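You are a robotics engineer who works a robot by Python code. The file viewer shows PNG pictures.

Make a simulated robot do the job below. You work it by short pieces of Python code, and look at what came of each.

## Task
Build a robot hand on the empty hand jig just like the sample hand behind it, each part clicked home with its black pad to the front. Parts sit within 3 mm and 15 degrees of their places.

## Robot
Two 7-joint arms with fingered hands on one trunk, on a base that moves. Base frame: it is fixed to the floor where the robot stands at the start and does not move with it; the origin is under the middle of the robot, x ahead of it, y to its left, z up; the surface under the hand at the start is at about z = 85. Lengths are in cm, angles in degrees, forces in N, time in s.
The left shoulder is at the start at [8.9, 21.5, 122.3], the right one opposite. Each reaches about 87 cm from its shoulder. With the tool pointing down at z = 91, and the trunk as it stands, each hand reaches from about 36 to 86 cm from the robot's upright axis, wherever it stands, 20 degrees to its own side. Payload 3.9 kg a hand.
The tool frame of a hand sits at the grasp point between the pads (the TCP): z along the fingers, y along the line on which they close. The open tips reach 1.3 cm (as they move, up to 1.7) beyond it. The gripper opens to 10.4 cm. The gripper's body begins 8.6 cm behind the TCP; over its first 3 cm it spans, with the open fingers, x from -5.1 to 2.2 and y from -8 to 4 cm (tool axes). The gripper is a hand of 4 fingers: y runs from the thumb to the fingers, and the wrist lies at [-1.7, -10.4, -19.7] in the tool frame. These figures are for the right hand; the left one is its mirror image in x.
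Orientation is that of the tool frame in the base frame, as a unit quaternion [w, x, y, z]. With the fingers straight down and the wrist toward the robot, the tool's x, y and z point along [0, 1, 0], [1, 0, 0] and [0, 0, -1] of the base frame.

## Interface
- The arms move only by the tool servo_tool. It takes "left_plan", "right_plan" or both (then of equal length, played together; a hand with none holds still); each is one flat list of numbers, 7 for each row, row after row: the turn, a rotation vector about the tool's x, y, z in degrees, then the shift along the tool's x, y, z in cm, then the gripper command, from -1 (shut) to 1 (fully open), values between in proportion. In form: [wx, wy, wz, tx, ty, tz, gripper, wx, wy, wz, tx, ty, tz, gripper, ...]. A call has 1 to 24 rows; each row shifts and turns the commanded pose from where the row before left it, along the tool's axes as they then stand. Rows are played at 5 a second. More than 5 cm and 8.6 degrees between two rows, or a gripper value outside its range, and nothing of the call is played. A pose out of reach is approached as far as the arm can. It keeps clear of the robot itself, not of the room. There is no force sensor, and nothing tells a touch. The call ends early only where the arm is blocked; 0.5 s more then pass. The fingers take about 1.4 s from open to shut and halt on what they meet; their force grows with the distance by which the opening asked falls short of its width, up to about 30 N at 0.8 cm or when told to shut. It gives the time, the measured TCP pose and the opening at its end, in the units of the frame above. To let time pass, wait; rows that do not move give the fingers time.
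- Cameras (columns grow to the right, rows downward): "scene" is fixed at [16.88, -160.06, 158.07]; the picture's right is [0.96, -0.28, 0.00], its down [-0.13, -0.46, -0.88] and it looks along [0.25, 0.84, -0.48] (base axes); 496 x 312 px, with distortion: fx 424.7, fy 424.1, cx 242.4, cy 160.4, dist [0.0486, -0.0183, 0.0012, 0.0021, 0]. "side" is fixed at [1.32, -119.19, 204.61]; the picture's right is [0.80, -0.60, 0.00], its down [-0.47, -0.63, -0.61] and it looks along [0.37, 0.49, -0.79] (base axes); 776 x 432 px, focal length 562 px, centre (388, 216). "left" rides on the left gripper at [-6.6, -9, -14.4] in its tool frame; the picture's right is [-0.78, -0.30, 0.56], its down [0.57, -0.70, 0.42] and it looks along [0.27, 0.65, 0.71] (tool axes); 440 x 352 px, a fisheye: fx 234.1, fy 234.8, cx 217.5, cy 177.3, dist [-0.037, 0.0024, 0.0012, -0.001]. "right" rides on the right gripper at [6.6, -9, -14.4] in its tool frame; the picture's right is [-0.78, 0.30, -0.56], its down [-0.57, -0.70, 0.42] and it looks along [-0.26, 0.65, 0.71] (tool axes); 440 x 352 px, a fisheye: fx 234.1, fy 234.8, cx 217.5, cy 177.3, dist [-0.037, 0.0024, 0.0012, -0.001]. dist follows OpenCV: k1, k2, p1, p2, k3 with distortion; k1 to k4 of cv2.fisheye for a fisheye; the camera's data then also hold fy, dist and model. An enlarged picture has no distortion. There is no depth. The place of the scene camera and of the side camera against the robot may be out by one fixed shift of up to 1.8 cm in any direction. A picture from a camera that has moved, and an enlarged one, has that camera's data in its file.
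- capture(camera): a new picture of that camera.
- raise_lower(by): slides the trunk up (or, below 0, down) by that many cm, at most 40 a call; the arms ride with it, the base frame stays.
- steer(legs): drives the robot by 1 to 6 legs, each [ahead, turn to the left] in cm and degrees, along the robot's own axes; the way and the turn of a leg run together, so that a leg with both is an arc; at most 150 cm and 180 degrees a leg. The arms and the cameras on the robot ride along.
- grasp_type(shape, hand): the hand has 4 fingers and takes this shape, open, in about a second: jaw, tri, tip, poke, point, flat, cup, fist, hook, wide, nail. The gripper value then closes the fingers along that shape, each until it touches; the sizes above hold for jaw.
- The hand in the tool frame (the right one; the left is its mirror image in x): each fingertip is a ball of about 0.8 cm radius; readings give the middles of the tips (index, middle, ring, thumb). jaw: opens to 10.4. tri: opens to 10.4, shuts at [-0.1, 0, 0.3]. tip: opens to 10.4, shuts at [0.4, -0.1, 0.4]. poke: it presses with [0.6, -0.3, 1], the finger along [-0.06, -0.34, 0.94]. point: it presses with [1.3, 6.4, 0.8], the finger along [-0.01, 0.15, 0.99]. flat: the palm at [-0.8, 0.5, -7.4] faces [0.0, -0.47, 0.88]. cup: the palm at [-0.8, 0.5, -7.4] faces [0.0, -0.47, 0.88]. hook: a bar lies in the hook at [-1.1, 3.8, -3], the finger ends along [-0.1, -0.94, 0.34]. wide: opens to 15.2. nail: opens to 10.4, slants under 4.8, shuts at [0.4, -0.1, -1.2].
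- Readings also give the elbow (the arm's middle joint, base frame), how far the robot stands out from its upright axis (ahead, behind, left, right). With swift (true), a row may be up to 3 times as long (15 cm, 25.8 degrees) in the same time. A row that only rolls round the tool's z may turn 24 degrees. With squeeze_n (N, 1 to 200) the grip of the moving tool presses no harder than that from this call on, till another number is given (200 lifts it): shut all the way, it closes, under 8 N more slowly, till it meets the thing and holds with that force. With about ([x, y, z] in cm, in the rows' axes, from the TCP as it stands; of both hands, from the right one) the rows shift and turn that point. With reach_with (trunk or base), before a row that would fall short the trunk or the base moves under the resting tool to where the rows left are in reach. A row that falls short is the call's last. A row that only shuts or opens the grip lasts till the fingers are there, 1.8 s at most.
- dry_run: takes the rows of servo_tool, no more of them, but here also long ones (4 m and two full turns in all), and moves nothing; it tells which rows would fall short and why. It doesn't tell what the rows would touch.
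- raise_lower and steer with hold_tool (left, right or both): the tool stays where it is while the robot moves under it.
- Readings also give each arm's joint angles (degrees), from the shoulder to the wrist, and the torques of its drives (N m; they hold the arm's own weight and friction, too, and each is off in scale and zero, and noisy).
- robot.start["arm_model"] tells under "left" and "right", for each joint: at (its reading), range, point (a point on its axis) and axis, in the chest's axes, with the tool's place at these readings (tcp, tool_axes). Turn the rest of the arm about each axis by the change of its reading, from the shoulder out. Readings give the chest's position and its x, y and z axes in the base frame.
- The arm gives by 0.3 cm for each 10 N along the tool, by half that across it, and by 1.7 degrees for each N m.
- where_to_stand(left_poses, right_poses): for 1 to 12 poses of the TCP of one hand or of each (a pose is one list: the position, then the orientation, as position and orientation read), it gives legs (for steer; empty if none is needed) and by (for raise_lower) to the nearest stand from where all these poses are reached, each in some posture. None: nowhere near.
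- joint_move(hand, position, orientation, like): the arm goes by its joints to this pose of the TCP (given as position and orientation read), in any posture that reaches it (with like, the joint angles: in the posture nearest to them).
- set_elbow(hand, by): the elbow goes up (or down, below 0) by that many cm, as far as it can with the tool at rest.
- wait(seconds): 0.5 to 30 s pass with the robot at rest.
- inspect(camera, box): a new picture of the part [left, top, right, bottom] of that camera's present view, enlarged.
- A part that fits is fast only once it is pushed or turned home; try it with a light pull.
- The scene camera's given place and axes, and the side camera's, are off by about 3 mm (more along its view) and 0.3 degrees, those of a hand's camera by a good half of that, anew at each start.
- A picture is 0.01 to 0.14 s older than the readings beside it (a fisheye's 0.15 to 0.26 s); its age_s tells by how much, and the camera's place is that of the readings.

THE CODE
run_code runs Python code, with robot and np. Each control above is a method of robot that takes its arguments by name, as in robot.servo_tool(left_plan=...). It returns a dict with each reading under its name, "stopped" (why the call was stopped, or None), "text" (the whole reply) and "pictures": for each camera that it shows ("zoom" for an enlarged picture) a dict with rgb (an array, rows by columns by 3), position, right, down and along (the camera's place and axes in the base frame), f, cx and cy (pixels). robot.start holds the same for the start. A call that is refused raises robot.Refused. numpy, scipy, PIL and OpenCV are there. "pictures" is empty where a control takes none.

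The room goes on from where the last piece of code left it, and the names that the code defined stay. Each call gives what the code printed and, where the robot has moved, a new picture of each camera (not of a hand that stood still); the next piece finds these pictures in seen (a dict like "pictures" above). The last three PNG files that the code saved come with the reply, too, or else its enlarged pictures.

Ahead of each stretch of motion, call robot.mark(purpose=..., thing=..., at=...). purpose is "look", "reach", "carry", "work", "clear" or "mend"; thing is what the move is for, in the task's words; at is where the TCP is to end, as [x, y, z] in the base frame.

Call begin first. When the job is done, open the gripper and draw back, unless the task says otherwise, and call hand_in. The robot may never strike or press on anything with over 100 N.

Request:
begin()

```text
The code runs in /workdir/runs/start0.
t: 0.0
left_position: [54.09, -8.82, 119.6]
left_orientation: [0.0, 0.708, 0.707, 0.0]
left_gripper_width: 10.39
left_shape: jaw
left_fingertips: [[-1.16, 5.87, 0.35], [1.12, 5.94, 0.43], [3.53, 5.97, -0.04], [-0.02, -6.01, 0.08]]
left_joint angles: [109.2, 37.5, -69.4, 82.4, -102.5, 89.1, -111.8]
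left_joint torques: [15.4, 5.21, 7.97, -3.16, -0.01, -0.39, 0.18]
left_elbow: [35.12, 25.64, 134.64]
right_position: [38.01, -47.41, 118.6]
right_orientation: [0.0, 0.707, 0.707, 0.0]
right_gripper_width: 10.34
right_shape: jaw
right_fingertips: [[1.15, 5.99, 0.29], [-1.1, 6.04, 0.37], [-3.45, 5.92, -0.09], [-0.06, -6.01, 0.18]]
right_joint angles: [-24.8, 72.8, 64.5, 127.4, 90.1, -95.2, 17.5]
right_joint torques: [4.08, 10.81, 7.49, -0.13, -0.81, 0.63, 0.05]
right_elbow: [1.43, -50.43, 114.78]
trunk travel left (down, up): [-65.0, 29.0]
robot x, y, heading: [0.1, -0.19, -0.0]
stands out: [61.7, 23.5, 32.0, 56.6]
chest position: [-0.03, 0.01, 119.76]
chest axes: [[1.0, 0.0, -0.0002], [0.0, 1.0, 0.0002], [0.0002, -0.0002, 1.0]]
at 0 s; pictures: scene, right, left, side
```

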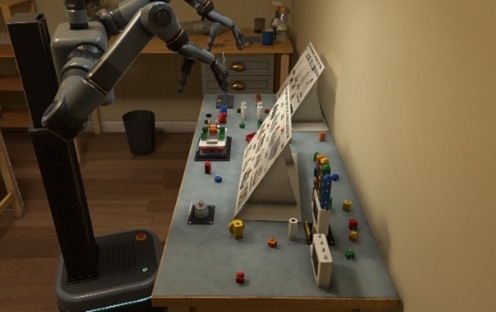

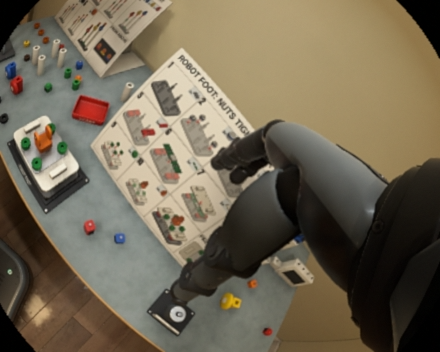

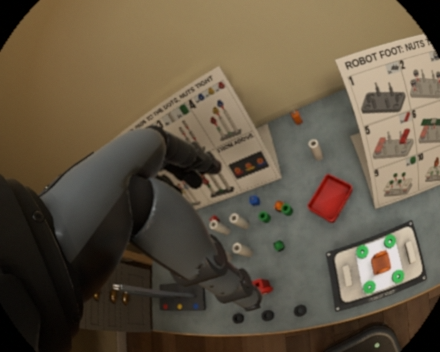

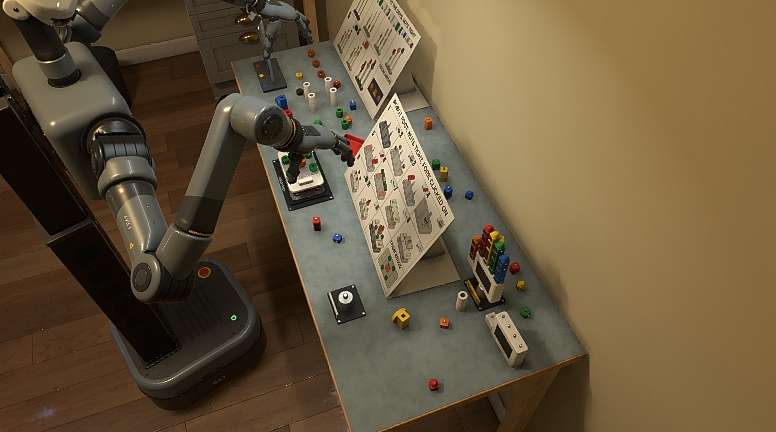

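```python
from PIL import Image
import cv2
def save(p,name): Image.fromarray(np.asarray(p['rgb']).astype(np.uint8)).save(name)
print(robot.start.keys())
print(robot.start['arm_model'])
r=robot.inspect(camera='side',box=[310,200,590,410]); save(r['pictures']['zoom'],'a.png')
print({k:(v if k!='rgb' else v.shape) for k,v in r['pictures']['zoom'].items()})
r=robot.inspect(camera='side',box=[440,210,560,320]); save(r['pictures']['zoom'],'b.png')
r=robot.inspect(camera='scene',box=[270,140,390,300]); save(r['pictures']['zoom'],'c.png')
```

```text
dict_keys(['stopped', 'text', 't', 'left_position', 'left_orientation', 'left_gripper_width', 'left_shape', 'left_fingertips', 'left_joint angles', 'left_joint torques', 'left_elbow', 'right_position', 'right_orientation', 'right_gripper_width', 'right_shape', 'right_fingertips', 'right_joint angles', 'right_joint torques', 'right_elbow', 'trunk travel left (down, up)', 'robot x, y, heading', 'stands out', 'chest position', 'chest axes', 'pictures', 'arm_model'])
{'left': {'at': [109.18, 37.54, -69.37, 82.45, -102.46, 89.12, -111.85], 'range': [[-66.0, 170.0], [-23.0, 147.0], [-147.0, 147.0], [2.0, 144.0], [-164.0, 164.0], [-115.0, 115.0], [-172.0, 172.0]], 'point': [[6.98, 15.37, 0.01], [8.92, 21.52, 2.61], [16.6, 23.61, 6.06], [35.1, 25.61, 14.57], [40.98, 16.58, 17.99], [43.52, -7.22, 19.46], [46.83, -7.22, 15.07]], 'axis': [[0.0, -0.9554, -0.2954], [-0.3286, -0.279, 0.9023], [-0.8855, -0.2413, -0.3971], [0.4233, -0.0664, -0.9036], [-0.3064, 0.9281, -0.2118], [0.7412, 0.3722, 0.5587], [-0.6019, 0.0, 0.7986]], 'slides': [False, False, False, False, False, False, False], 'tcp': [53.97, -8.9, -0.19], 'tool_axes': [[0.0, 1.0, 0.0], [1.0, 0.0, 0.0001], [0.0001, -0.0001, -1.0]]}, 'right': {'at': [-24.81, 72.83, 64.46, 127.38, 90.14, -95.25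, 17.54], 'range': [[-66.0, 170.0], [-23.0, 147.0], [-147.0, 147.0], [2.0, 144.0], [-164.0, 164.0], [-115.0, 115.0], [-172.0, 172.0]], 'point': [[6.98, -15.33, 0.01], [6.12, -22.23, 0.19], [4.07, -30.38, -1.94], [1.37, -50.42, -5.04], [9.75, -49.99, 2.53], [27.53, -48.9, 18.59], [30.84, -48.9, 14.2]], 'axis': [[0.0, -0.9553, 0.2957], [-0.9077, 0.1241, 0.4008], [-0.2368, -0.9401, -0.2454], [-0.6697, -0.025, 0.7422], [0.7031, 0.3004, 0.6445], [0.2407, -0.9534, 0.1817], [0.602, -0.0002, -0.7985]], 'slides': [False, False, False, False, False, False, False], 'tcp': [37.97, -47.22, -1.06], 'tool_axes': [[0.0, 1.0, -0.0003], [1.0, 0.0, 0.0002], [0.0002, -0.0003, -1.0]]}}
{'position': array([   1.32, -119.19,  204.61]), 'right': array([ 0.7989, -0.6015,  0.    ]), 'down': array([-0.4747, -0.6304, -0.6142]), 'along': array([ 0.3695,  0.4907, -0.7891]), 'f': 1155.9, 'cx': 260.5, 'cy': 32.9, 'age_s': 0.036, 'rgb': (432, 776, 3)}
at 0 s; pictures: a.png, b.png, c.png
```

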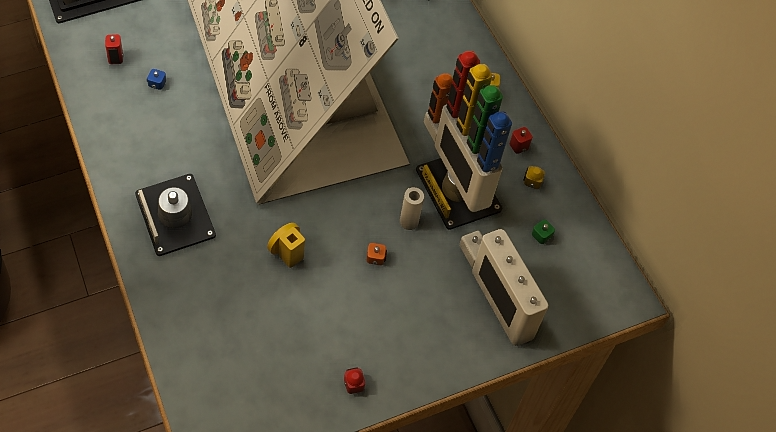

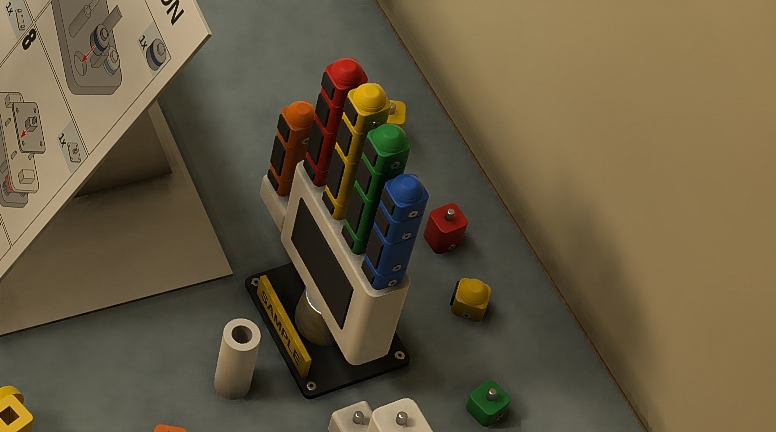

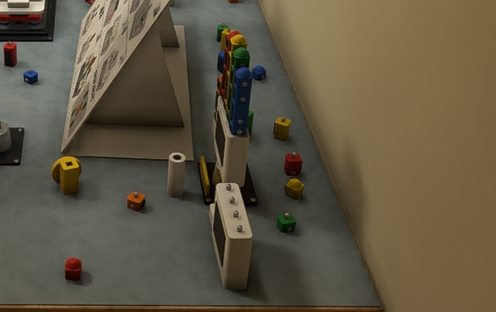

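```python
Z={}
def zoom(cam,box,name=None):
    r=robot.inspect(camera=cam,box=box); p=r['pictures']['zoom']
    if name:
        Z[name]=p; save(p,name+'.png')
    return p
zoom('side',[450,218,530,312],'s_sample')
zoom('side',[395,110,515,215],'s_back')
zoom('side',[240,35,400,130],'s_far')
```

```text
at 0 s; pictures: s_sample.png, s_back.png, s_far.png
```

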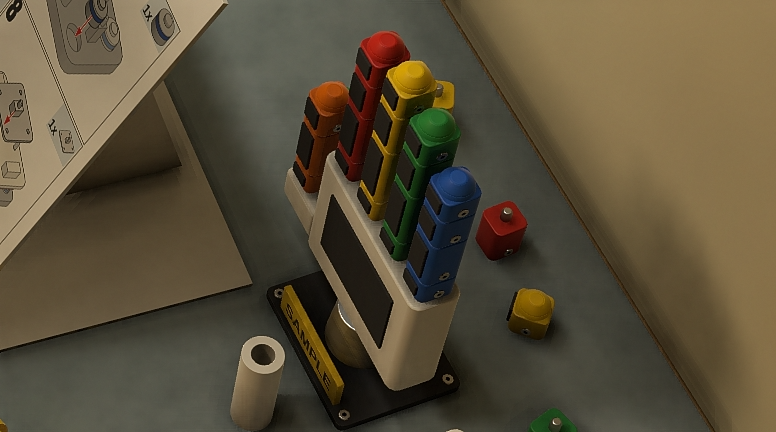

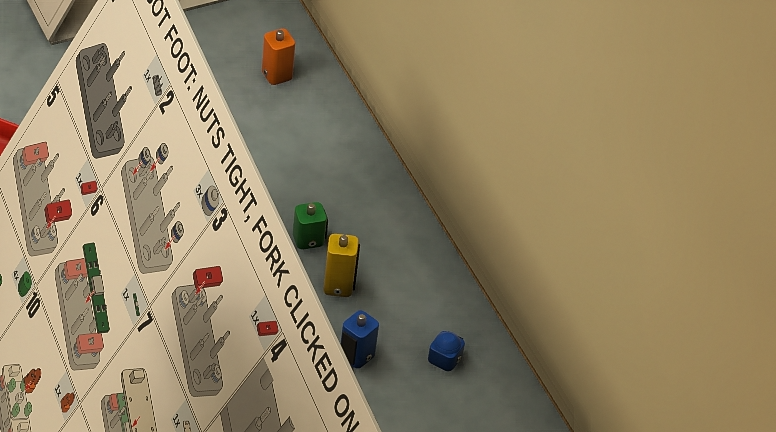

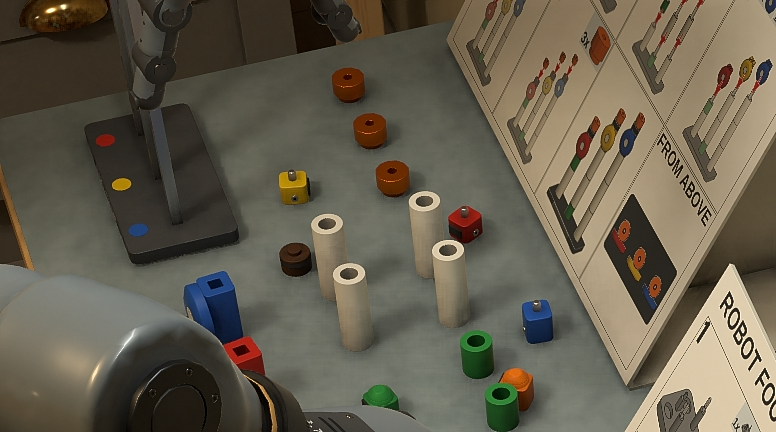

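```python
zoom('scene',[285,148,368,200],'c_sample_top')
zoom('scene',[285,190,368,242],'c_sample_bot')
zoom('scene',[180,85,300,160],'c_far')
```

```text
at 0 s; pictures: c_sample_top.png, c_sample_bot.png, c_far.png
```

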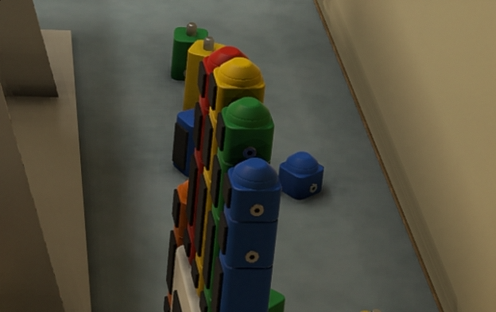

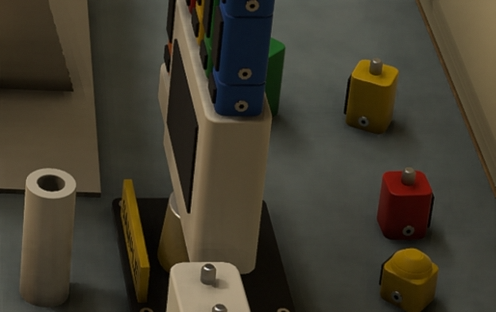

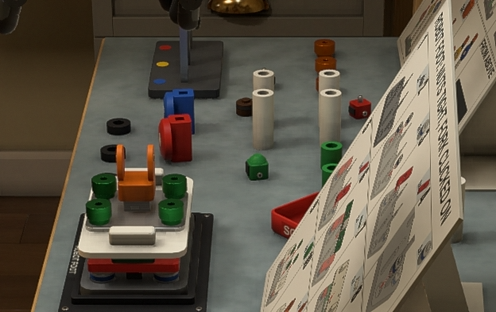

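```python
zoom('left',[190,180,340,330],'l_a')
zoom('right',[0,10,130,140],'r_a')
zoom('right',[130,230,330,350],'r_b')
```

```text
at 0 s; pictures: l_a.png, r_a.png, r_b.png
```

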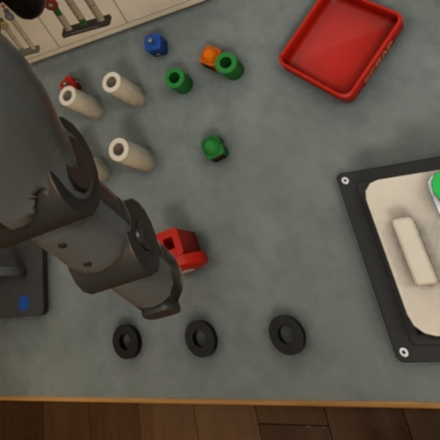

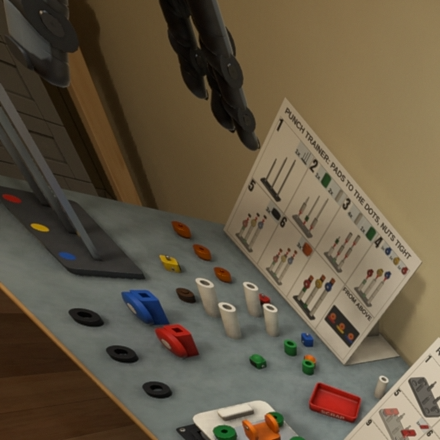

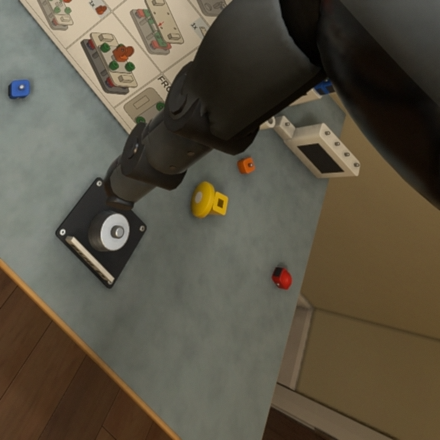

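```python
from scipy.spatial.transform import Rotation as Rot
from scipy.optimize import least_squares
np.set_printoptions(precision=2,suppress=True,linewidth=150)
for k,p in robot.start['pictures'].items(): print(k,{a:(b if a!='rgb' else b.shape) for a,b in p.items()})
def camR(p): 
    return np.array([p['right'],p['down'],p['along']],float)
def ray(p,uv):
    uv=np.array(uv,float); fx=p.get('fx',p['f']); fy=p.get('fy',fx)
    K=np.array([[fx,0,p['cx']],[0,fy,p['cy']],[0,0,1.]])
    if 'dist' in p and p['dist'] is not None:
        D=np.array(p['dist'],float)
        if len(D)==4: n=cv2.fisheye.undistortPoints(uv.reshape(1,1,2),K,D).ravel()
        else: n=cv2.undistortPoints(uv.reshape(1,1,2),K,D).ravel()
    else: n=np.array([(uv[0]-p['cx'])/fx,(uv[1]-p['cy'])/fy])
    d=camR(p).T@np.array([n[0],n[1],1.]); return np.array(p['position'],float),d/np.linalg.norm(d)
def proj(p,X):
    X=np.atleast_2d(np.array(X,float)); c=(X-np.array(p['position']))@camR(p).T
    fx=p.get('fx',p['f']); fy=p.get('fy',fx)
    K=np.array([[fx,0,p['cx']],[0,fy,p['cy']],[0,0,1.]])
    if 'dist' in p and p['dist'] is not None:
        D=np.array(p['dist'],float)
        if len(D)==4: return cv2.fisheye.projectPoints(c.reshape(-1,1,3),np.zeros(3),np.zeros(3),K,D)[0].reshape(-1,2)
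        return cv2.projectPoints(c.reshape(-1,1,3),np.zeros(3),np.zeros(3),K,D)[0].reshape(-1,2)
    return np.c_[fx*c[:,0]/c[:,2]+p['cx'],fy*c[:,1]/c[:,2]+p['cy']]
def onz(p,uv,z):
    o,d=ray(p,uv); return o+d*(z-o[2])/d[2]
def tri(*obs):
    A=np.zeros((3,3));b=np.zeros(3); rs=[ray(p,uv) for p,uv in obs]
    for o,d in rs:
        M=np.eye(3)-np.outer(d,d);A+=M;b+=M@o
    X=np.linalg.solve(A,b)
    return X,np.array([np.linalg.norm(np.cross(X-o,d)) for o,d in rs])
zoom('side',[305,268,434,340],'s_jig')
zoom('side',[440,295,569,367],'s_palm')
zoom('side',[280,190,409,262],'s_mid')
```

```text
scene {'position': array([  16.88, -160.06,  158.07]), 'right': array([ 0.96, -0.28,  0.  ]), 'down': array([-0.13, -0.46, -0.88]), 'along': array([ 0.25,  0.84, -0.48]), 'f': 424.7, 'cx': 242.4, 'cy': 160.4, 'fy': 424.1, 'dist': array([ 0.05, -0.02,  0.  ,  0.  ,  0.  ]), 'model': 'radial', 'age_s': 0.026, 'rgb': (312, 496, 3)}
right {'position': array([ 29.01, -40.65, 132.99]), 'right': array([ 0.3 , -0.78,  0.56]), 'down': array([-0.7 , -0.57, -0.42]), 'along': array([ 0.65, -0.27, -0.71]), 'f': 234.1, 'cx': 217.5, 'cy': 177.3, 'fy': 234.8, 'dist': array([-0.04,  0.  ,  0.  , -0.  ]), 'model': 'fisheye', 'age_s': 0.209, 'rgb': (352, 440, 3)}
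left {'position': array([ 45.01, -15.59, 133.89]), 'right': array([-0.3 , -0.77, -0.56]), 'down': array([-0.7 ,  0.57, -0.42]), 'along': array([ 0.65,  0.27, -0.71]), 'f': 234.1, 'cx': 217.5, 'cy': 177.3, 'fy': 234.8, 'dist': array([-0.04,  0.  ,  0.  , -0.  ]), 'model': 'fisheye', 'age_s': 0.173, 'rgb': (352, 440, 3)}
side {'position': array([   1.32, -119.19,  204.61]), 'right': array([ 0.8, -0.6,  0. ]), 'down': array([-0.47, -0.63, -0.61]), 'along': array([ 0.37,  0.49, -0.79]), 'f': 561.9, 'cx': 388.0, 'cy': 216.0, 'age_s': 0.036, 'rgb': (432, 776, 3)}
at 0 s; pictures: s_jig.png, s_palm.png, s_mid.png
```

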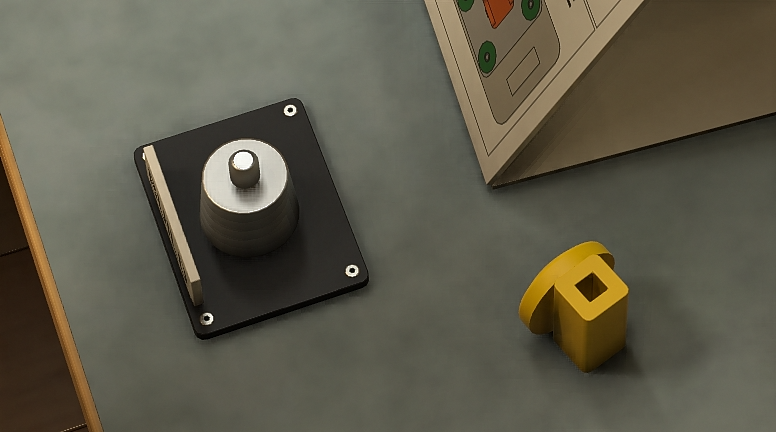

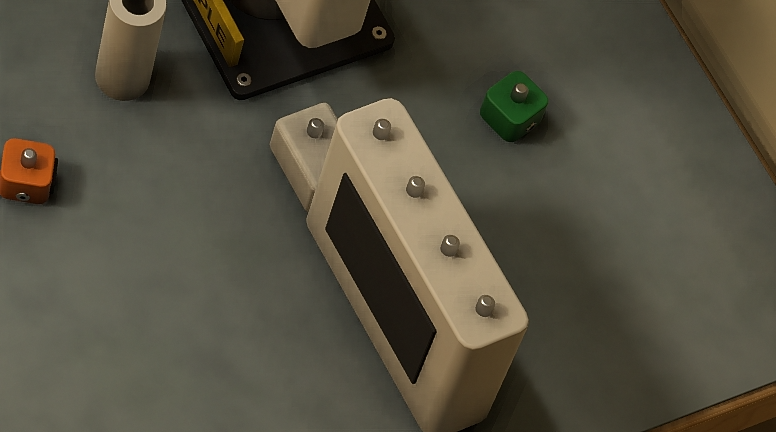

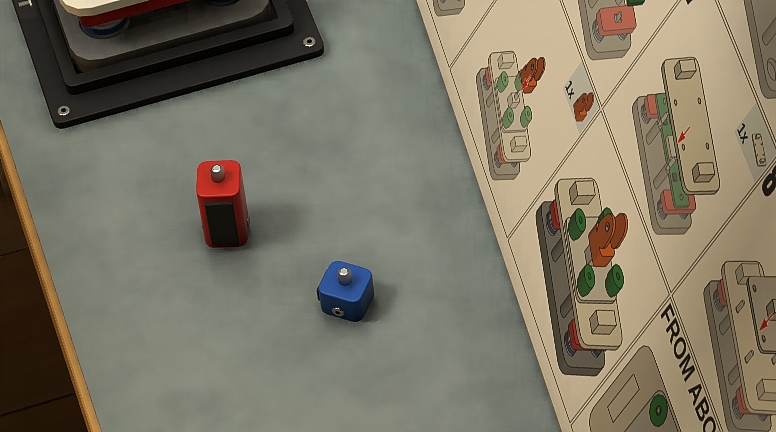

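```python
zoom('scene',[165,188,248,240],'c_jig')
zoom('scene',[290,225,383,292],'c_palm')
zoom('right',[135,275,215,345],'r_jig')
```

```text
at 0 s; pictures: c_jig.png, c_palm.png, r_jig.png
```

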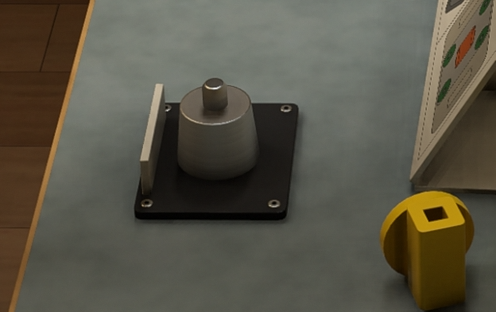

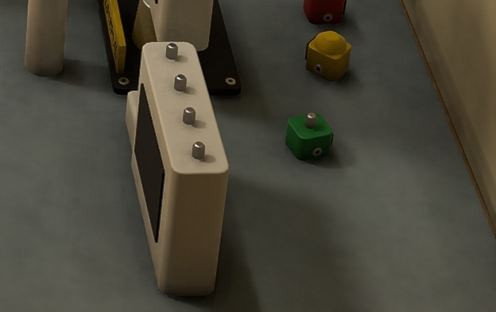

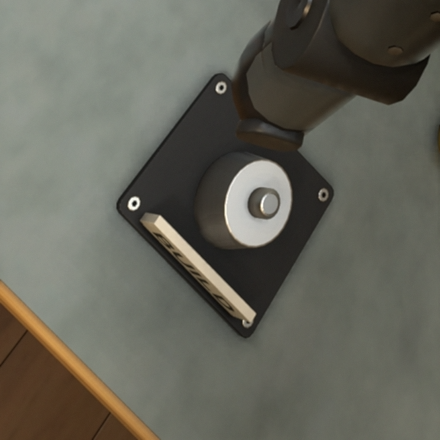

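```python
zoom('scene',[215,232,298,290],'c_near')
zoom('side',[385,305,514,400],'s_near')
zoom('right',[240,245,325,345],'r_near')
```

```text
at 0 s; pictures: c_near.png, s_near.png, r_near.png
```

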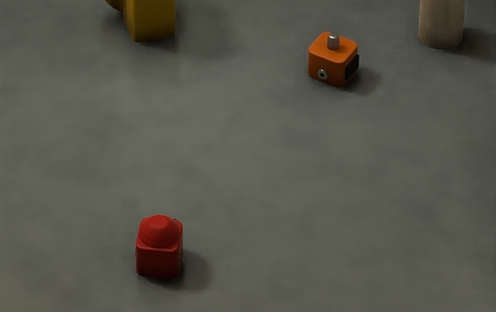

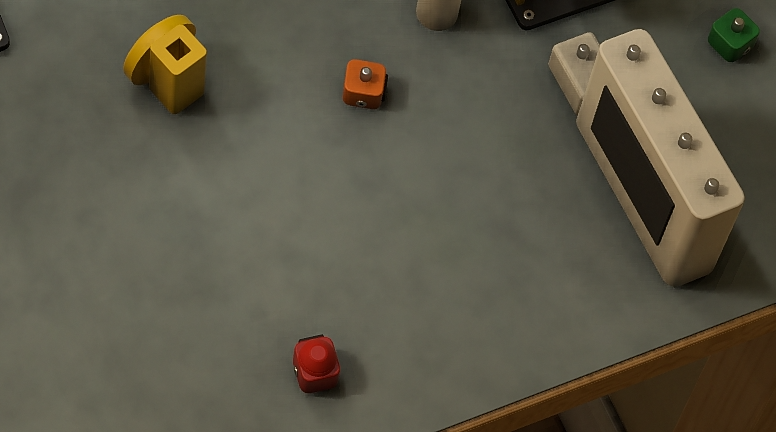

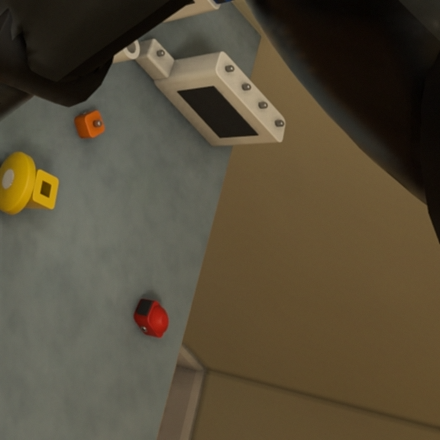

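```python
OBS={
 'jig_fl':[('s_jig',(146,157)),('c_jig',(166,108)),('r_jig',(134,203))],
 'jig_bl':[('s_jig',(290,110)),('c_jig',(286,108)),('r_jig',(220.5,88))],
 'jig_br':[('s_jig',(351.5,270.5)),('c_jig',(274,203)),('r_jig',(323,194.5))],
 'jig_fr':[('s_jig',(206.5,318.5)),('c_jig',(146.5,203)),('r_jig',(247,322))],
 'jig_pin':[('s_jig',(243.5,160)),('c_jig',(214,82.5)),('r_jig',(268.5,203.5))],
 'p1':[('s_palm',(383,124)),('c_palm',(172.5,46)),('r_near',(231.5,68))],
 'p2':[('s_palm',(416.5,181)),('c_palm',(180.5,77)),('r_near',(248.5,86))],
 'p3':[('s_palm',(451.5,239)),('c_palm',(189.5,109.5)),('r_near',(264.5,104.5))],
 'p4':[('s_palm',(486.5,300)),('c_palm',(199,144.5)),('r_near',(281,123))],
 'pt':[('s_palm',(317,122)),('r_near',(162,52.5))],
 'ok':[('s_near',(366,70.5)),('c_near',(333.5,36)),('r_near',(99,123.5))],
}
for k,o in OBS.items():
    if len(o)==3:
        print(k,tri(*[(Z[n],uv) for n,uv in o[:2]]),tri(*[(Z[n],uv) for n,uv in o]))
    else: print(k,tri(*[(Z[n],uv) for n,uv in o]))
```

```text
jig_fl (array([ 31.66, -55.44,  85.07]), array([0.29, 0.29])) (array([ 31.64, -56.02,  85.67]), array([0.47, 0.22, 0.26]))
jig_bl (array([ 37.47, -57.21,  85.16]), array([0.21, 0.21])) (array([ 37.39, -57.71,  85.7 ]), array([0.34, 0.19, 0.17]))
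jig_br (array([ 35.2 , -64.73,  85.21]), array([0.2, 0.2])) (array([ 35.17, -65.13,  85.69]), array([0.34, 0.15, 0.21]))
jig_fr (array([ 29.44, -63.01,  85.18]), array([0.19, 0.19])) (array([ 29.42, -63.45,  85.69]), array([0.33, 0.16, 0.19]))
jig_pin (array([ 33.44, -60.18,  89.41]), array([0.19, 0.19])) (array([ 33.43, -60.54,  89.8 ]), array([0.32, 0.15, 0.19]))
p1 (array([ 57.15, -87.62,  93.43]), array([0.13, 0.13])) (array([ 57.07, -87.74,  93.64]), array([0.18, 0.12, 0.07]))
p2 (array([ 56.46, -90.02,  93.47]), array([0.12, 0.12])) (array([ 56.42, -90.12,  93.66]), array([0.17, 0.09, 0.11]))
p3 (array([ 55.81, -92.43,  93.5 ]), array([0.1, 0.1])) (array([ 55.78, -92.5 ,  93.63]), array([0.13, 0.08, 0.07]))
p4 (array([ 55.14, -94.86,  93.47]), array([0.1, 0.1])) (array([ 55.11, -94.92,  93.6 ]), array([0.14, 0.08, 0.07]))
pt (array([ 57.85, -84.45,  87.98]), array([0.08, 0.08]))
ok (array([ 48.61, -78.43,  86.93]), array([0.15, 0.15])) (array([ 48.51, -78.68,  87.3 ]), array([0.23, 0.15, 0.11]))
at 0 s; pictures: none, as the robot has not moved
```

```python
zoom('side',[270,55,399,127],'s_far1')
zoom('side',[280,95,409,167],'s_far2')
zoom('left',[235,185,309,259],'l_far1')
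```

```text
at 0 s; pictures: s_far1.png, s_far2.png, l_far1.png
```

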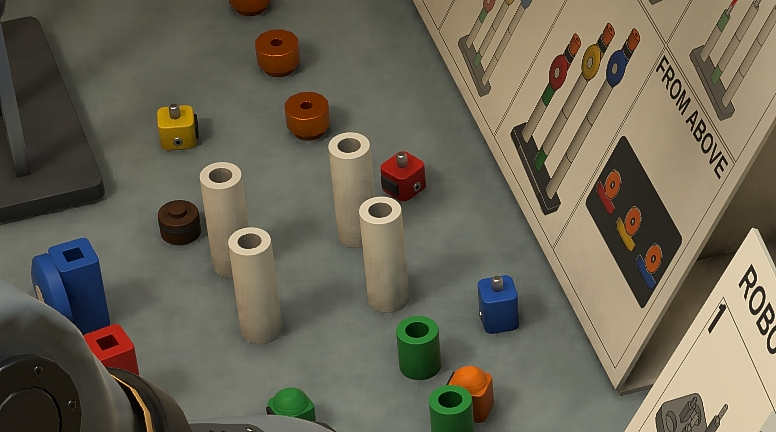

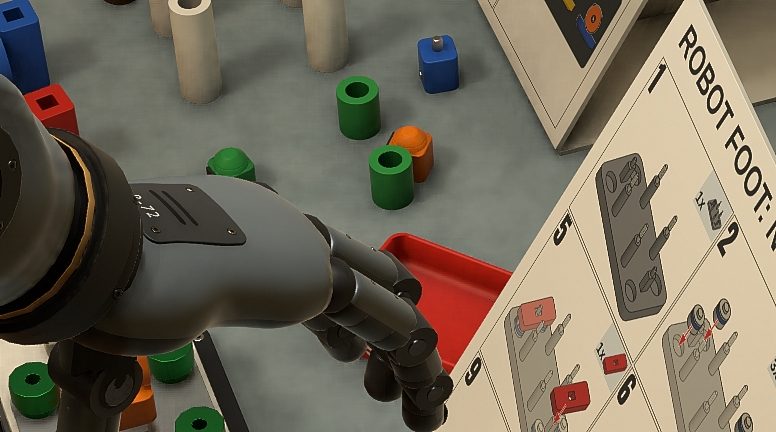

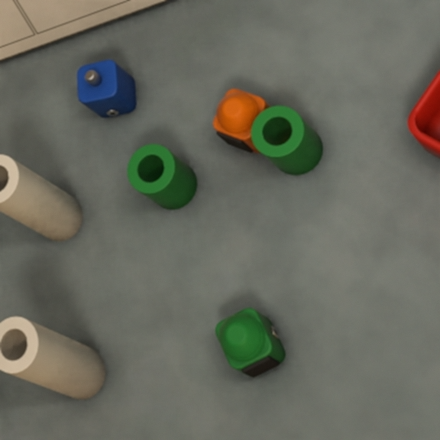

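```python
zoom('right',[35,65,109,139],'r_far1')
zoom('right',[70,195,144,269],'r_mid')
zoom('scene',[185,145,268,197],'c_mid')
```

```text
at 0 s; pictures: r_far1.png, r_mid.png, c_mid.png
```

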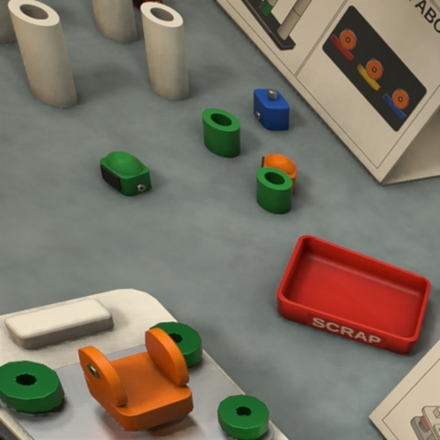

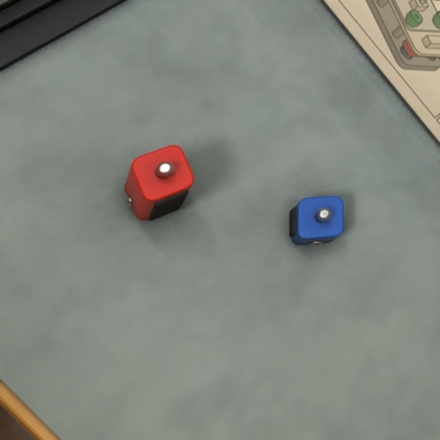

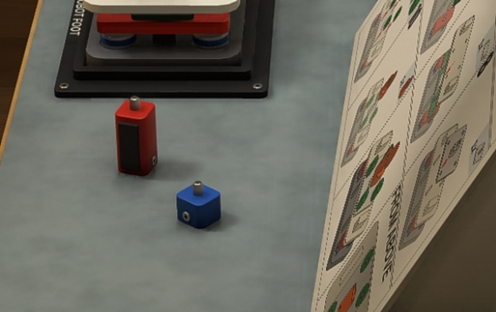

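```python
zoom('side',[390,145,519,217],'s_back1')
zoom('scene',[290,122,373,174],'c_back1')
zoom('left',[270,95,344,169],'l_back1')
```

```text
at 0 s; pictures: s_back1.png, c_back1.png, l_back1.png
```

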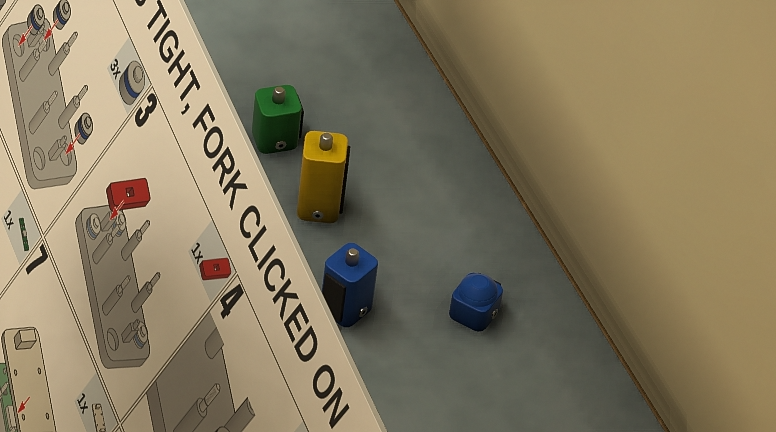

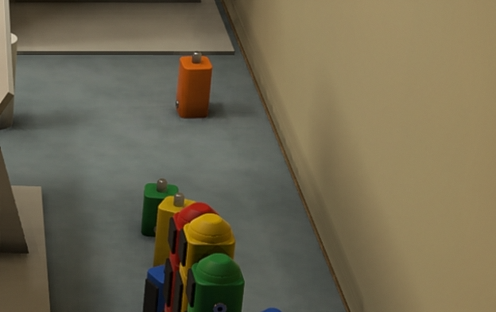

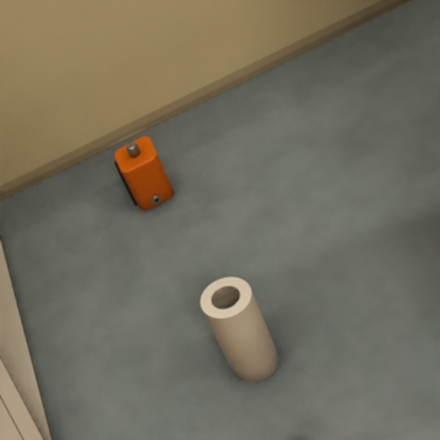

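```python
OBS.update({
 'rl':[('s_mid',(217,169)),('r_mid',(164.5,168.5)),('c_mid',(135,99))],
 'bk':[('s_mid',(344.5,272)),('r_mid',(324,214)),('c_mid',(198,184))],
 'ol':[('s_back',(280,32)),('c_back1',(197,54)),('l_back1',(132,148.5))],
 'bm':[('s_far1',(497,279)),('l_far1',(91,75)),('r_far1',(272,92))],
 'gtA':[('s_far1',(418.5,329.5)),('l_far1',(151,168)),('r_far1',(221,119))],
 'gtB':[('s_far2',(391,159)),('l_far1',(276,131)),('r_far1',(274,177.5))],
 'wt1':[('s_far1',(250,241)),('l_far1',(14,345)),('r_far1',(30,12)),('c_far',(263,92))],
 'wt2':[('s_far1',(381,210)),('r_far1',(162,15)),('c_far',(329,92))],
 'fj1':[('s_mid',(63.5,110.5)),('c_mid',(64,86))],
 'fj2':[('s_mid',(309,42)),('c_mid',(259,86))],
 'gm':[('s_back1',(279.5,90)),('c_back1',(162,181))],
 'yl':[('s_back1',(326.5,136)),('c_back1',(179,196))],
 'gk':[('s_palm',(521.5,88)),('c_palm',(312,115))],
 'rm':[('s_sample',(507,210)),('c_sample_bot',(409,171))],
})
cams=['s','c','r','l']
def corr(p,c,x):
    i=cams.index(c); q=dict(p)
    dp=x[6*i:6*i+3]+(x[24:27] if c in 'sc' else 0); R=Rot.from_rotvec(np.radians(x[6*i+3:6*i+6])).as_matrix()
    q['position']=np.array(p['position'])+dp
    for k in('right','down','along'): q[k]=R@np.array(p[k])
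    return q
keys=list(OBS)
X0=np.array([tri(*[(Z[n],uv) for n,uv in OBS[k]])[0] for k in keys])
def res(x):
    X=x[27:].reshape(-1,3); r=[]
    for k,P in zip(keys,X):
        for n,uv in OBS[k]:
            r+=list((proj(corr(Z[n],n[0],x),P)[0]-uv)/1.2)
    for i,c in enumerate(cams):
        s=(0.25,0.25) if c in 'sc' else (0.15,0.2)
        r+=list(x[6*i:6*i+3]/s[0])+list(x[6*i+3:6*i+6]/s[1])
    r+=list(x[24:27]/0.9)
    D=dict(zip(keys,X))
    for grp in(['jig_fl','jig_bl','jig_br','jig_fr'],['p1','p2','p3','p4'],['gtA','gtB'],['wt1','wt2'],['ok','bk','gk'],['fj1','fj2']):
        z=np.array([D[g][2] for g in grp]); r+=list((z-z.mean())/0.02)
    return np.array(r)
sol=least_squares(res,np.r_[np.zeros(27),X0.ravel()]); XB=sol.x
print(sol.cost,len(sol.fun)); print(XB[:24].reshape(4,6),XB[24:27])
PT=dict(zip(keys,XB[27:].reshape(-1,3)))
for k in keys: print(k,PT[k],[np.round(proj(corr(Z[n],n[0],XB),PT[k])[0]-uv,1).tolist() for n,uv in OBS[k]])
```

```text
12.965676684198414 182
[[-0.   -0.02 -0.12  0.15  0.03 -0.11]
 [ 0.03 -0.02  0.08  0.17  0.16  0.2 ]
 [-0.04 -0.01  0.01 -0.02  0.03 -0.19]
 [ 0.03  0.02  0.   -0.01 -0.05  0.09]] [ 0.41 -0.56 -0.52]
jig_fl [ 31.7  -56.29  85.39] [[2.1, -1.2], [-0.7, -0.2], [-0.9, 1.5]]
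jig_bl [ 37.46 -58.    85.4 ] [[-0.2, 0.2], [0.3, -0.1], [-0.1, -0.1]]
jig_br [ 35.23 -65.45  85.4 ] [[0.2, 0.0], [0.3, -0.1], [-0.4, 0.4]]
jig_fr [ 29.46 -63.75  85.4 ] [[-0.7, 0.9], [-0.1, -0.3], [0.2, -0.9]]
jig_pin [ 33.49 -60.85  89.5 ] [[-0.8, -0.4], [0.6, 0.6], [0.4, 0.1]]
p1 [ 57.08 -88.21  93.44] [[0.1, -0.1], [-0.2, -0.0], [0.1, 0.0]]
p2 [ 56.43 -90.59  93.45] [[-0.0, -0.1], [0.2, 0.1], [-0.3, 0.3]]
p3 [ 55.79 -92.97  93.45] [[-0.4, 0.1], [0.4, 0.1], [0.2, -0.3]]
p4 [ 55.11 -95.4   93.44] [[-0.1, 0.2], [0.0, -0.2], [0.3, -0.4]]
pt [ 58.01 -84.96  87.65] [[-0.1, 0.2], [0.3, -0.5]]
ok [ 48.56 -79.08  87.04] [[-0.1, 0.4], [-0.1, -0.1], [-0.1, -0.6]]
rl [ 40.33 -37.46  89.19] [[0.2, 0.1], [-0.1, -0.1], [-0.2, -0.1]]
bk [ 42.39 -43.94  87.03] [[0.0, 0.2], [0.1, 0.1], [0.1, -0.7]]
ol [ 88.06 -25.56  88.95] [[0.6, 0.6], [-0.5, -0.2], [-0.3, -0.1]]
bm [74.93 -4.29 87.64] [[0.8, -0.1], [0.5, 0.5], [-0.3, -0.7]]
gtA [69.65 -4.67 87.27] [[-0.3, -0.1], [-0.2, -0.3], [-0.1, 0.6]]
gtB [ 68.04 -10.    87.27] [[-0.1, -0.3], [-0.1, -0.2], [-0.1, 0.5]]
wt1 [64.49  2.75 90.76] [[-1.2, -0.3], [-0.0, 0.1], [1.5, -0.5], [-0.7, 0.1]]
wt2 [71.2   0.64 90.77] [[-0.2, 0.4], [-0.5, -0.1], [1.4, 0.5]]
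fj1 [ 37.93 -27.61  85.26] [[-0.1, 0.0], [0.1, 0.0]]
fj2 [ 49.05 -30.94  85.26] [[0.7, -0.5], [-1.1, 0.4]]
gm [ 79.23 -39.63  88.04] [[-0.0, 0.0], [0.0, -0.0]]
yl [ 78.05 -44.22  89.55] [[-0.2, 0.1], [0.3, -0.1]]
gk [ 65.69 -88.49  87.04] [[0.1, -0.3], [-0.2, 0.6]]
rm [ 72.25 -78.18  87.92] [[-0.1, 0.1], [0.1, -0.0]]
at 0 s; pictures: none, as the robot has not moved
```

```python
ZC={n:corr(p,n[0],XB) for n,p in Z.items()}
CN={'side':'s','scene':'c','right':'r','left':'l'}
S0={k:corr(p,CN[k],XB) for k,p in robot.start['pictures'].items()}
def fz(cam,box,name):
    p=zoom(cam,box,name); ZC[name]=corr(p,CN[cam],XB); return ZC[name]
TH=-16.6
U=np.array([np.cos(np.radians(TH)),np.sin(np.radians(TH)),0]); V=np.array([-U[1],U[0],0]); 
J0=np.array([33.47,-60.86,0])
def T(X): X=np.array(X)-J0; return np.array([X@U,X@V,X[2]])
def B(u,v,z): return J0+u*U+v*V+np.array([0,0,z])
for k in keys: print(k,T(PT[k]))
fz('side',[330,80,490,305],'s_board')
fz('scene',[220,30,350,235],'c_board')
fz('side',[220,0,470,140],'s_board2')
```

```text
jig_fl [-3.    3.87 85.39]
jig_bl [ 3.01  3.88 85.4 ]
jig_br [ 3.  -3.9 85.4]
jig_fr [-3.01 -3.92 85.4 ]
jig_pin [ 0.02  0.01 89.5 ]
p1 [ 30.44 -19.46  93.44]
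p2 [ 30.49 -21.93  93.45]
p3 [ 30.57 -24.4   93.45]
p4 [ 30.61 -26.92  93.44]
pt [ 30.4  -16.09  87.65]
ok [ 19.67 -13.15  87.04]
rl [-0.11 24.39 89.19]
bk [ 3.71 18.76 87.03]
ol [42.23 49.43 88.95]
bm [23.57 66.05 87.64]
gtA [18.62 64.18 87.27]
gtB [18.6  58.62 87.27]
wt1 [11.56 69.82 90.76]
wt2 [18.59 69.72 90.77]
fj1 [-5.23 33.14 85.26]
fj2 [ 6.38 33.12 85.26]
gm [37.79 33.42 88.04]
yl [37.97 28.68 89.55]
gk [ 38.77 -17.28  87.04]
rm [42.11 -5.52 87.92]
at 0 s; pictures: s_board.png, c_board.png, s_board2.png
```

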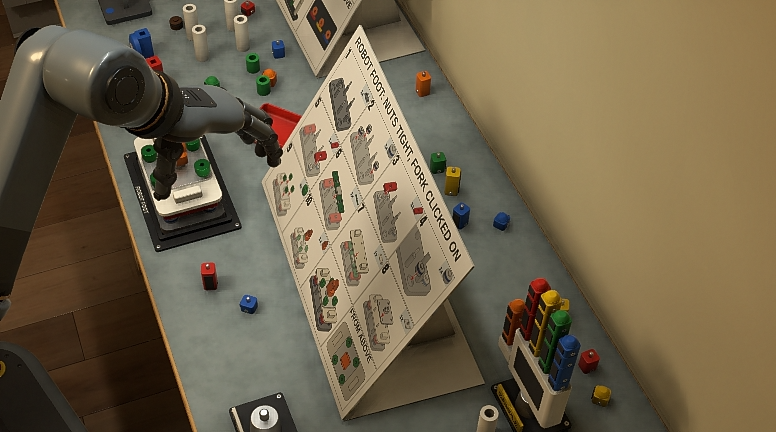

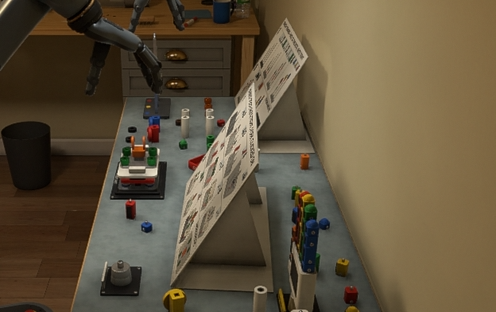

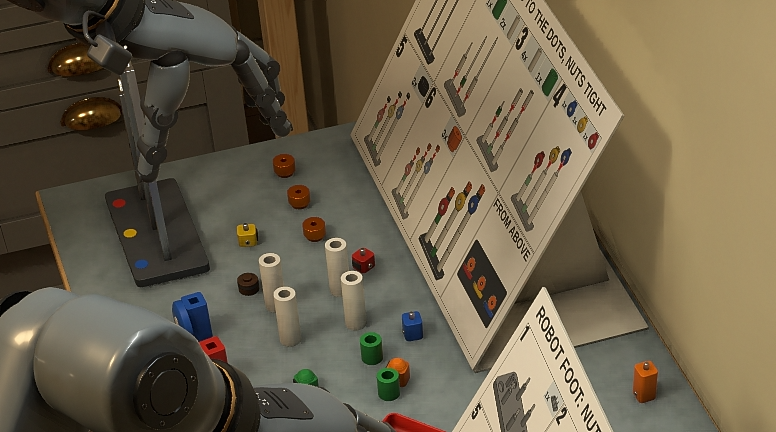

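```python
def tt(*o): 
    X,e=tri(*[(ZC[n] if n in ZC else S0[n],uv) for n,uv in o]); return T(X),e
def oz(n,uv,z=85.0): return T(onz(ZC[n] if n in ZC else S0[n],uv,z))
print('board1 top near',tt(('s_board',(473,265)),('c_board',(259,161))))
print('board1 top far',tt(('s_board',(360,26)),('c_board',(254,78))))
print('board1 bot near',oz('s_board',(345,420)),oz('c_board',(172,288)))
print('board1 bot far',oz('s_board',(262,182)))
print('board1 base back near',oz('s_board',(484,383)),oz('c_board',(272,290)),oz('c_board',(266,187)))
print('board2 top near',tt(('s_board2',(622,114)),('c_board',(308,56))))
print('board2 top far',tt(('left',(219,67)),('c_board',(308,56))),tt(('right',(84,-5)),('c_board',(287,18))))
print('board2 bot',oz('s_board2',(475,370)),oz('s_board2',(351,136)),oz('s_board2',(648,327)))
print('table front',oz('side',(232,63)),oz('side',(343,420)),oz('scene',(153,296)))
print('table back',oz('side',(587,352)),oz('s_back1',(400,0)),oz('s_back1',(672,430)),oz('scene',(400,298)))
print('table right',oz('side',(380,424)))
for nm,uv in dict(yk=(174,107),rk=(402,156)).items(): print(nm,oz('s_far1',uv,87.04))
print('rk',tt(('s_far1',(402,156)),('c_far',(361,96))))
print('ym',tt(('s_sample',(438,87)),('c_sample_bot',(377,61))))
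print('bl',oz('s_back1',(353,252),88.5))
for nm,a,b in [('blue tip',(456,175),(254,163)),('green tip',(434,116),(247,102)),('yel tip',(413,68),(239,62)),('red tip',(386,39),(227,50))]:
    print(nm,tt(('s_sample',a),('c_sample_top',b)))
print('rivets blue', tt(('s_sample',(463,213)),('c_sample_top',(257,210))), tt(('s_sample',(456,240)),('c_sample_top',(252,257))),
 tt(('s_sample',(444,277)),('c_sample_bot',(245,74))),tt(('s_sample',(439,294)),('c_sample_bot',(241,106))))
print('sample screws',oz('s_sample',(344,414),85.4),oz('s_sample',(448,379),85.4),oz('s_sample',(278,293),85.4))
def crop(n,box,s=4,name='crop.png',p=None):
    im=Image.fromarray(np.asarray((p or ZC[n])['rgb']).astype(np.uint8)).crop(box)
    im=im.resize((im.width*s,im.height*s),Image.BICUBIC); im.save(name); return im
crop('s_sample',(270,20,540,320),3,'k1.png')
```

```text
board1 top near (array([ 24.33,  -3.19, 111.62]), array([0.13, 0.13]))
board1 top far (array([ 26.78,  37.1 , 112.6 ]), array([0.29, 0.29]))
board1 bot near [ 9.76 -2.07 85.  ] [ 9.69 -2.26 85.  ]
board1 bot far [12.27 39.93 85.  ]
board1 base back near [28.38 -3.27 85.  ] [28.3  -2.78 85.  ] [31.41 38.5  85.  ]
board2 top near (array([ 42.28,  58.28, 111.44]), array([0.08, 0.08]))
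board2 top far (array([ 42.34,  58.41, 111.35]), array([0.09, 0.09])) (array([ 37.84,  93.02, 105.27]), array([8.31, 8.31]))
board2 bot [27.64 58.63 85.  ] [ 27.48 100.59  85.  ] [46.45 58.47 85.  ]
table front [ -7.97 102.43  85.  ] [ -9.08 -25.85  85.  ] [ -8.  -30.8  85. ]
table back [ 47.14 -30.69  85.  ] [47.21 39.57 85.  ] [47.22 10.65 85.  ] [ 47.01 -30.77  85.  ]
table right [ -2.1  -29.34  85.  ]
yk [11.59 86.57 87.04]
rk [22.07 78.13 87.04]
rk (array([22.14, 78.23, 86.99]), array([0.06, 0.06]))
ym (array([42.29,  2.8 , 88.33]), array([0.04, 0.04]))
bl [36.68 22.61 88.5 ]
blue tip (array([ 32.37, -12.11, 105.54]), array([0.03, 0.03]))
green tip (array([ 32.35,  -9.59, 106.91]), array([0.01, 0.01]))
yel tip (array([ 32.4 ,  -7.15, 107.47]), array([0.03, 0.03]))
red tip (array([ 32.33,  -4.76, 106.75]), array([0.03, 0.03]))
rivets blue (array([ 32.42, -13.27, 104.03]), array([0., 0.])) (array([ 32.4 , -13.36, 101.85]), array([0.01, 0.01])) (array([ 32.41, -13.3 ,  98.52]), array([0.01, 0.01])) (array([ 32.41, -13.29,  96.93]), array([0.01, 0.01]))
sample screws [ 29.43 -12.38  85.4 ] [ 35.42 -12.43  85.4 ] [29.36 -4.59 85.4 ]
at 0 s; pictures: k1.png
```

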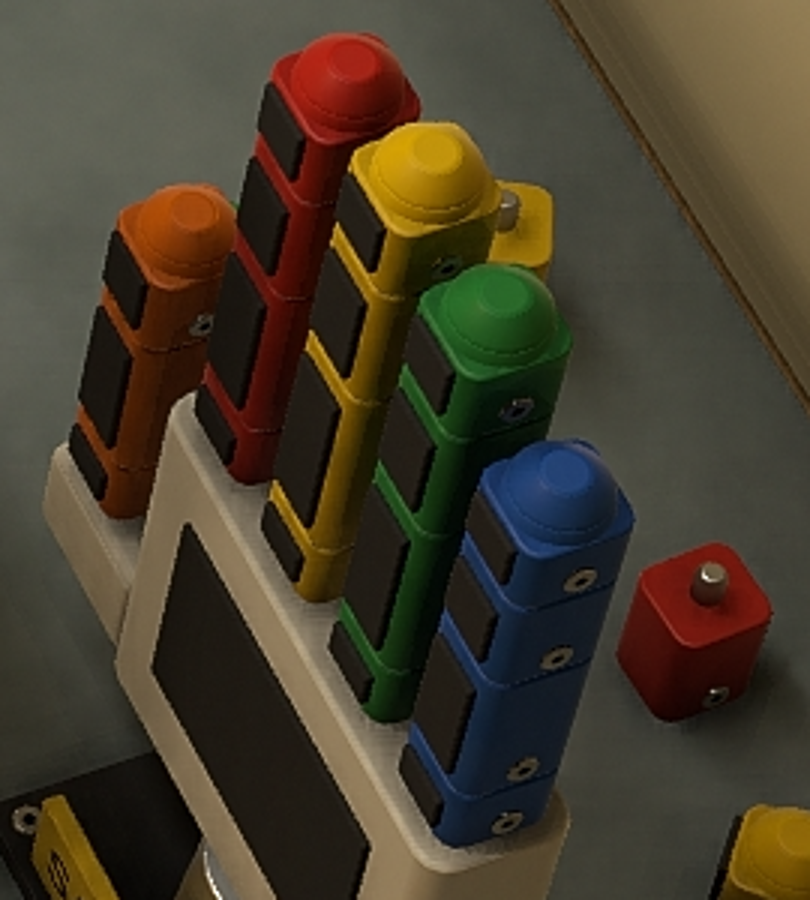

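```python
fz('side',[455,235,584,307],'s_rb')
fz('scene',[305,190,388,242],'c_rb')
fz('scene',[0,0,230,312],'c_robot')
```

```text
at 0 s; pictures: s_rb.png, c_rb.png, c_robot.png
```

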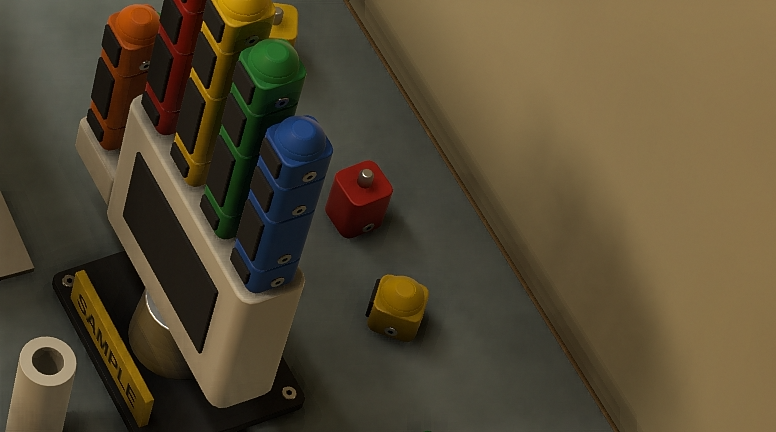

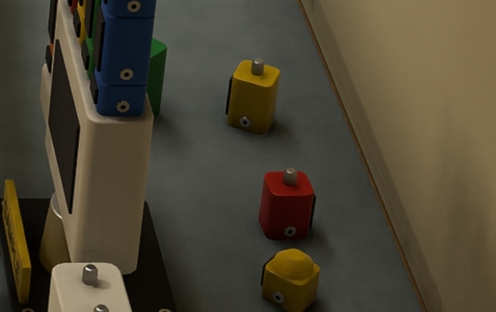

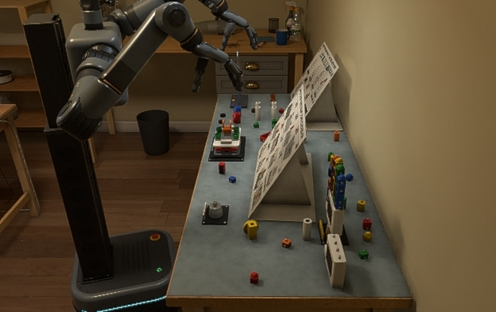

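```python
fz('scene',[130,0,270,105],'c_hands')
fz('side',[210,85,380,195],'s_rhand')
fz('side',[0,0,330,432],'s_robot')
```

```text
at 0 s; pictures: c_hands.png, s_rhand.png, s_robot.png
```

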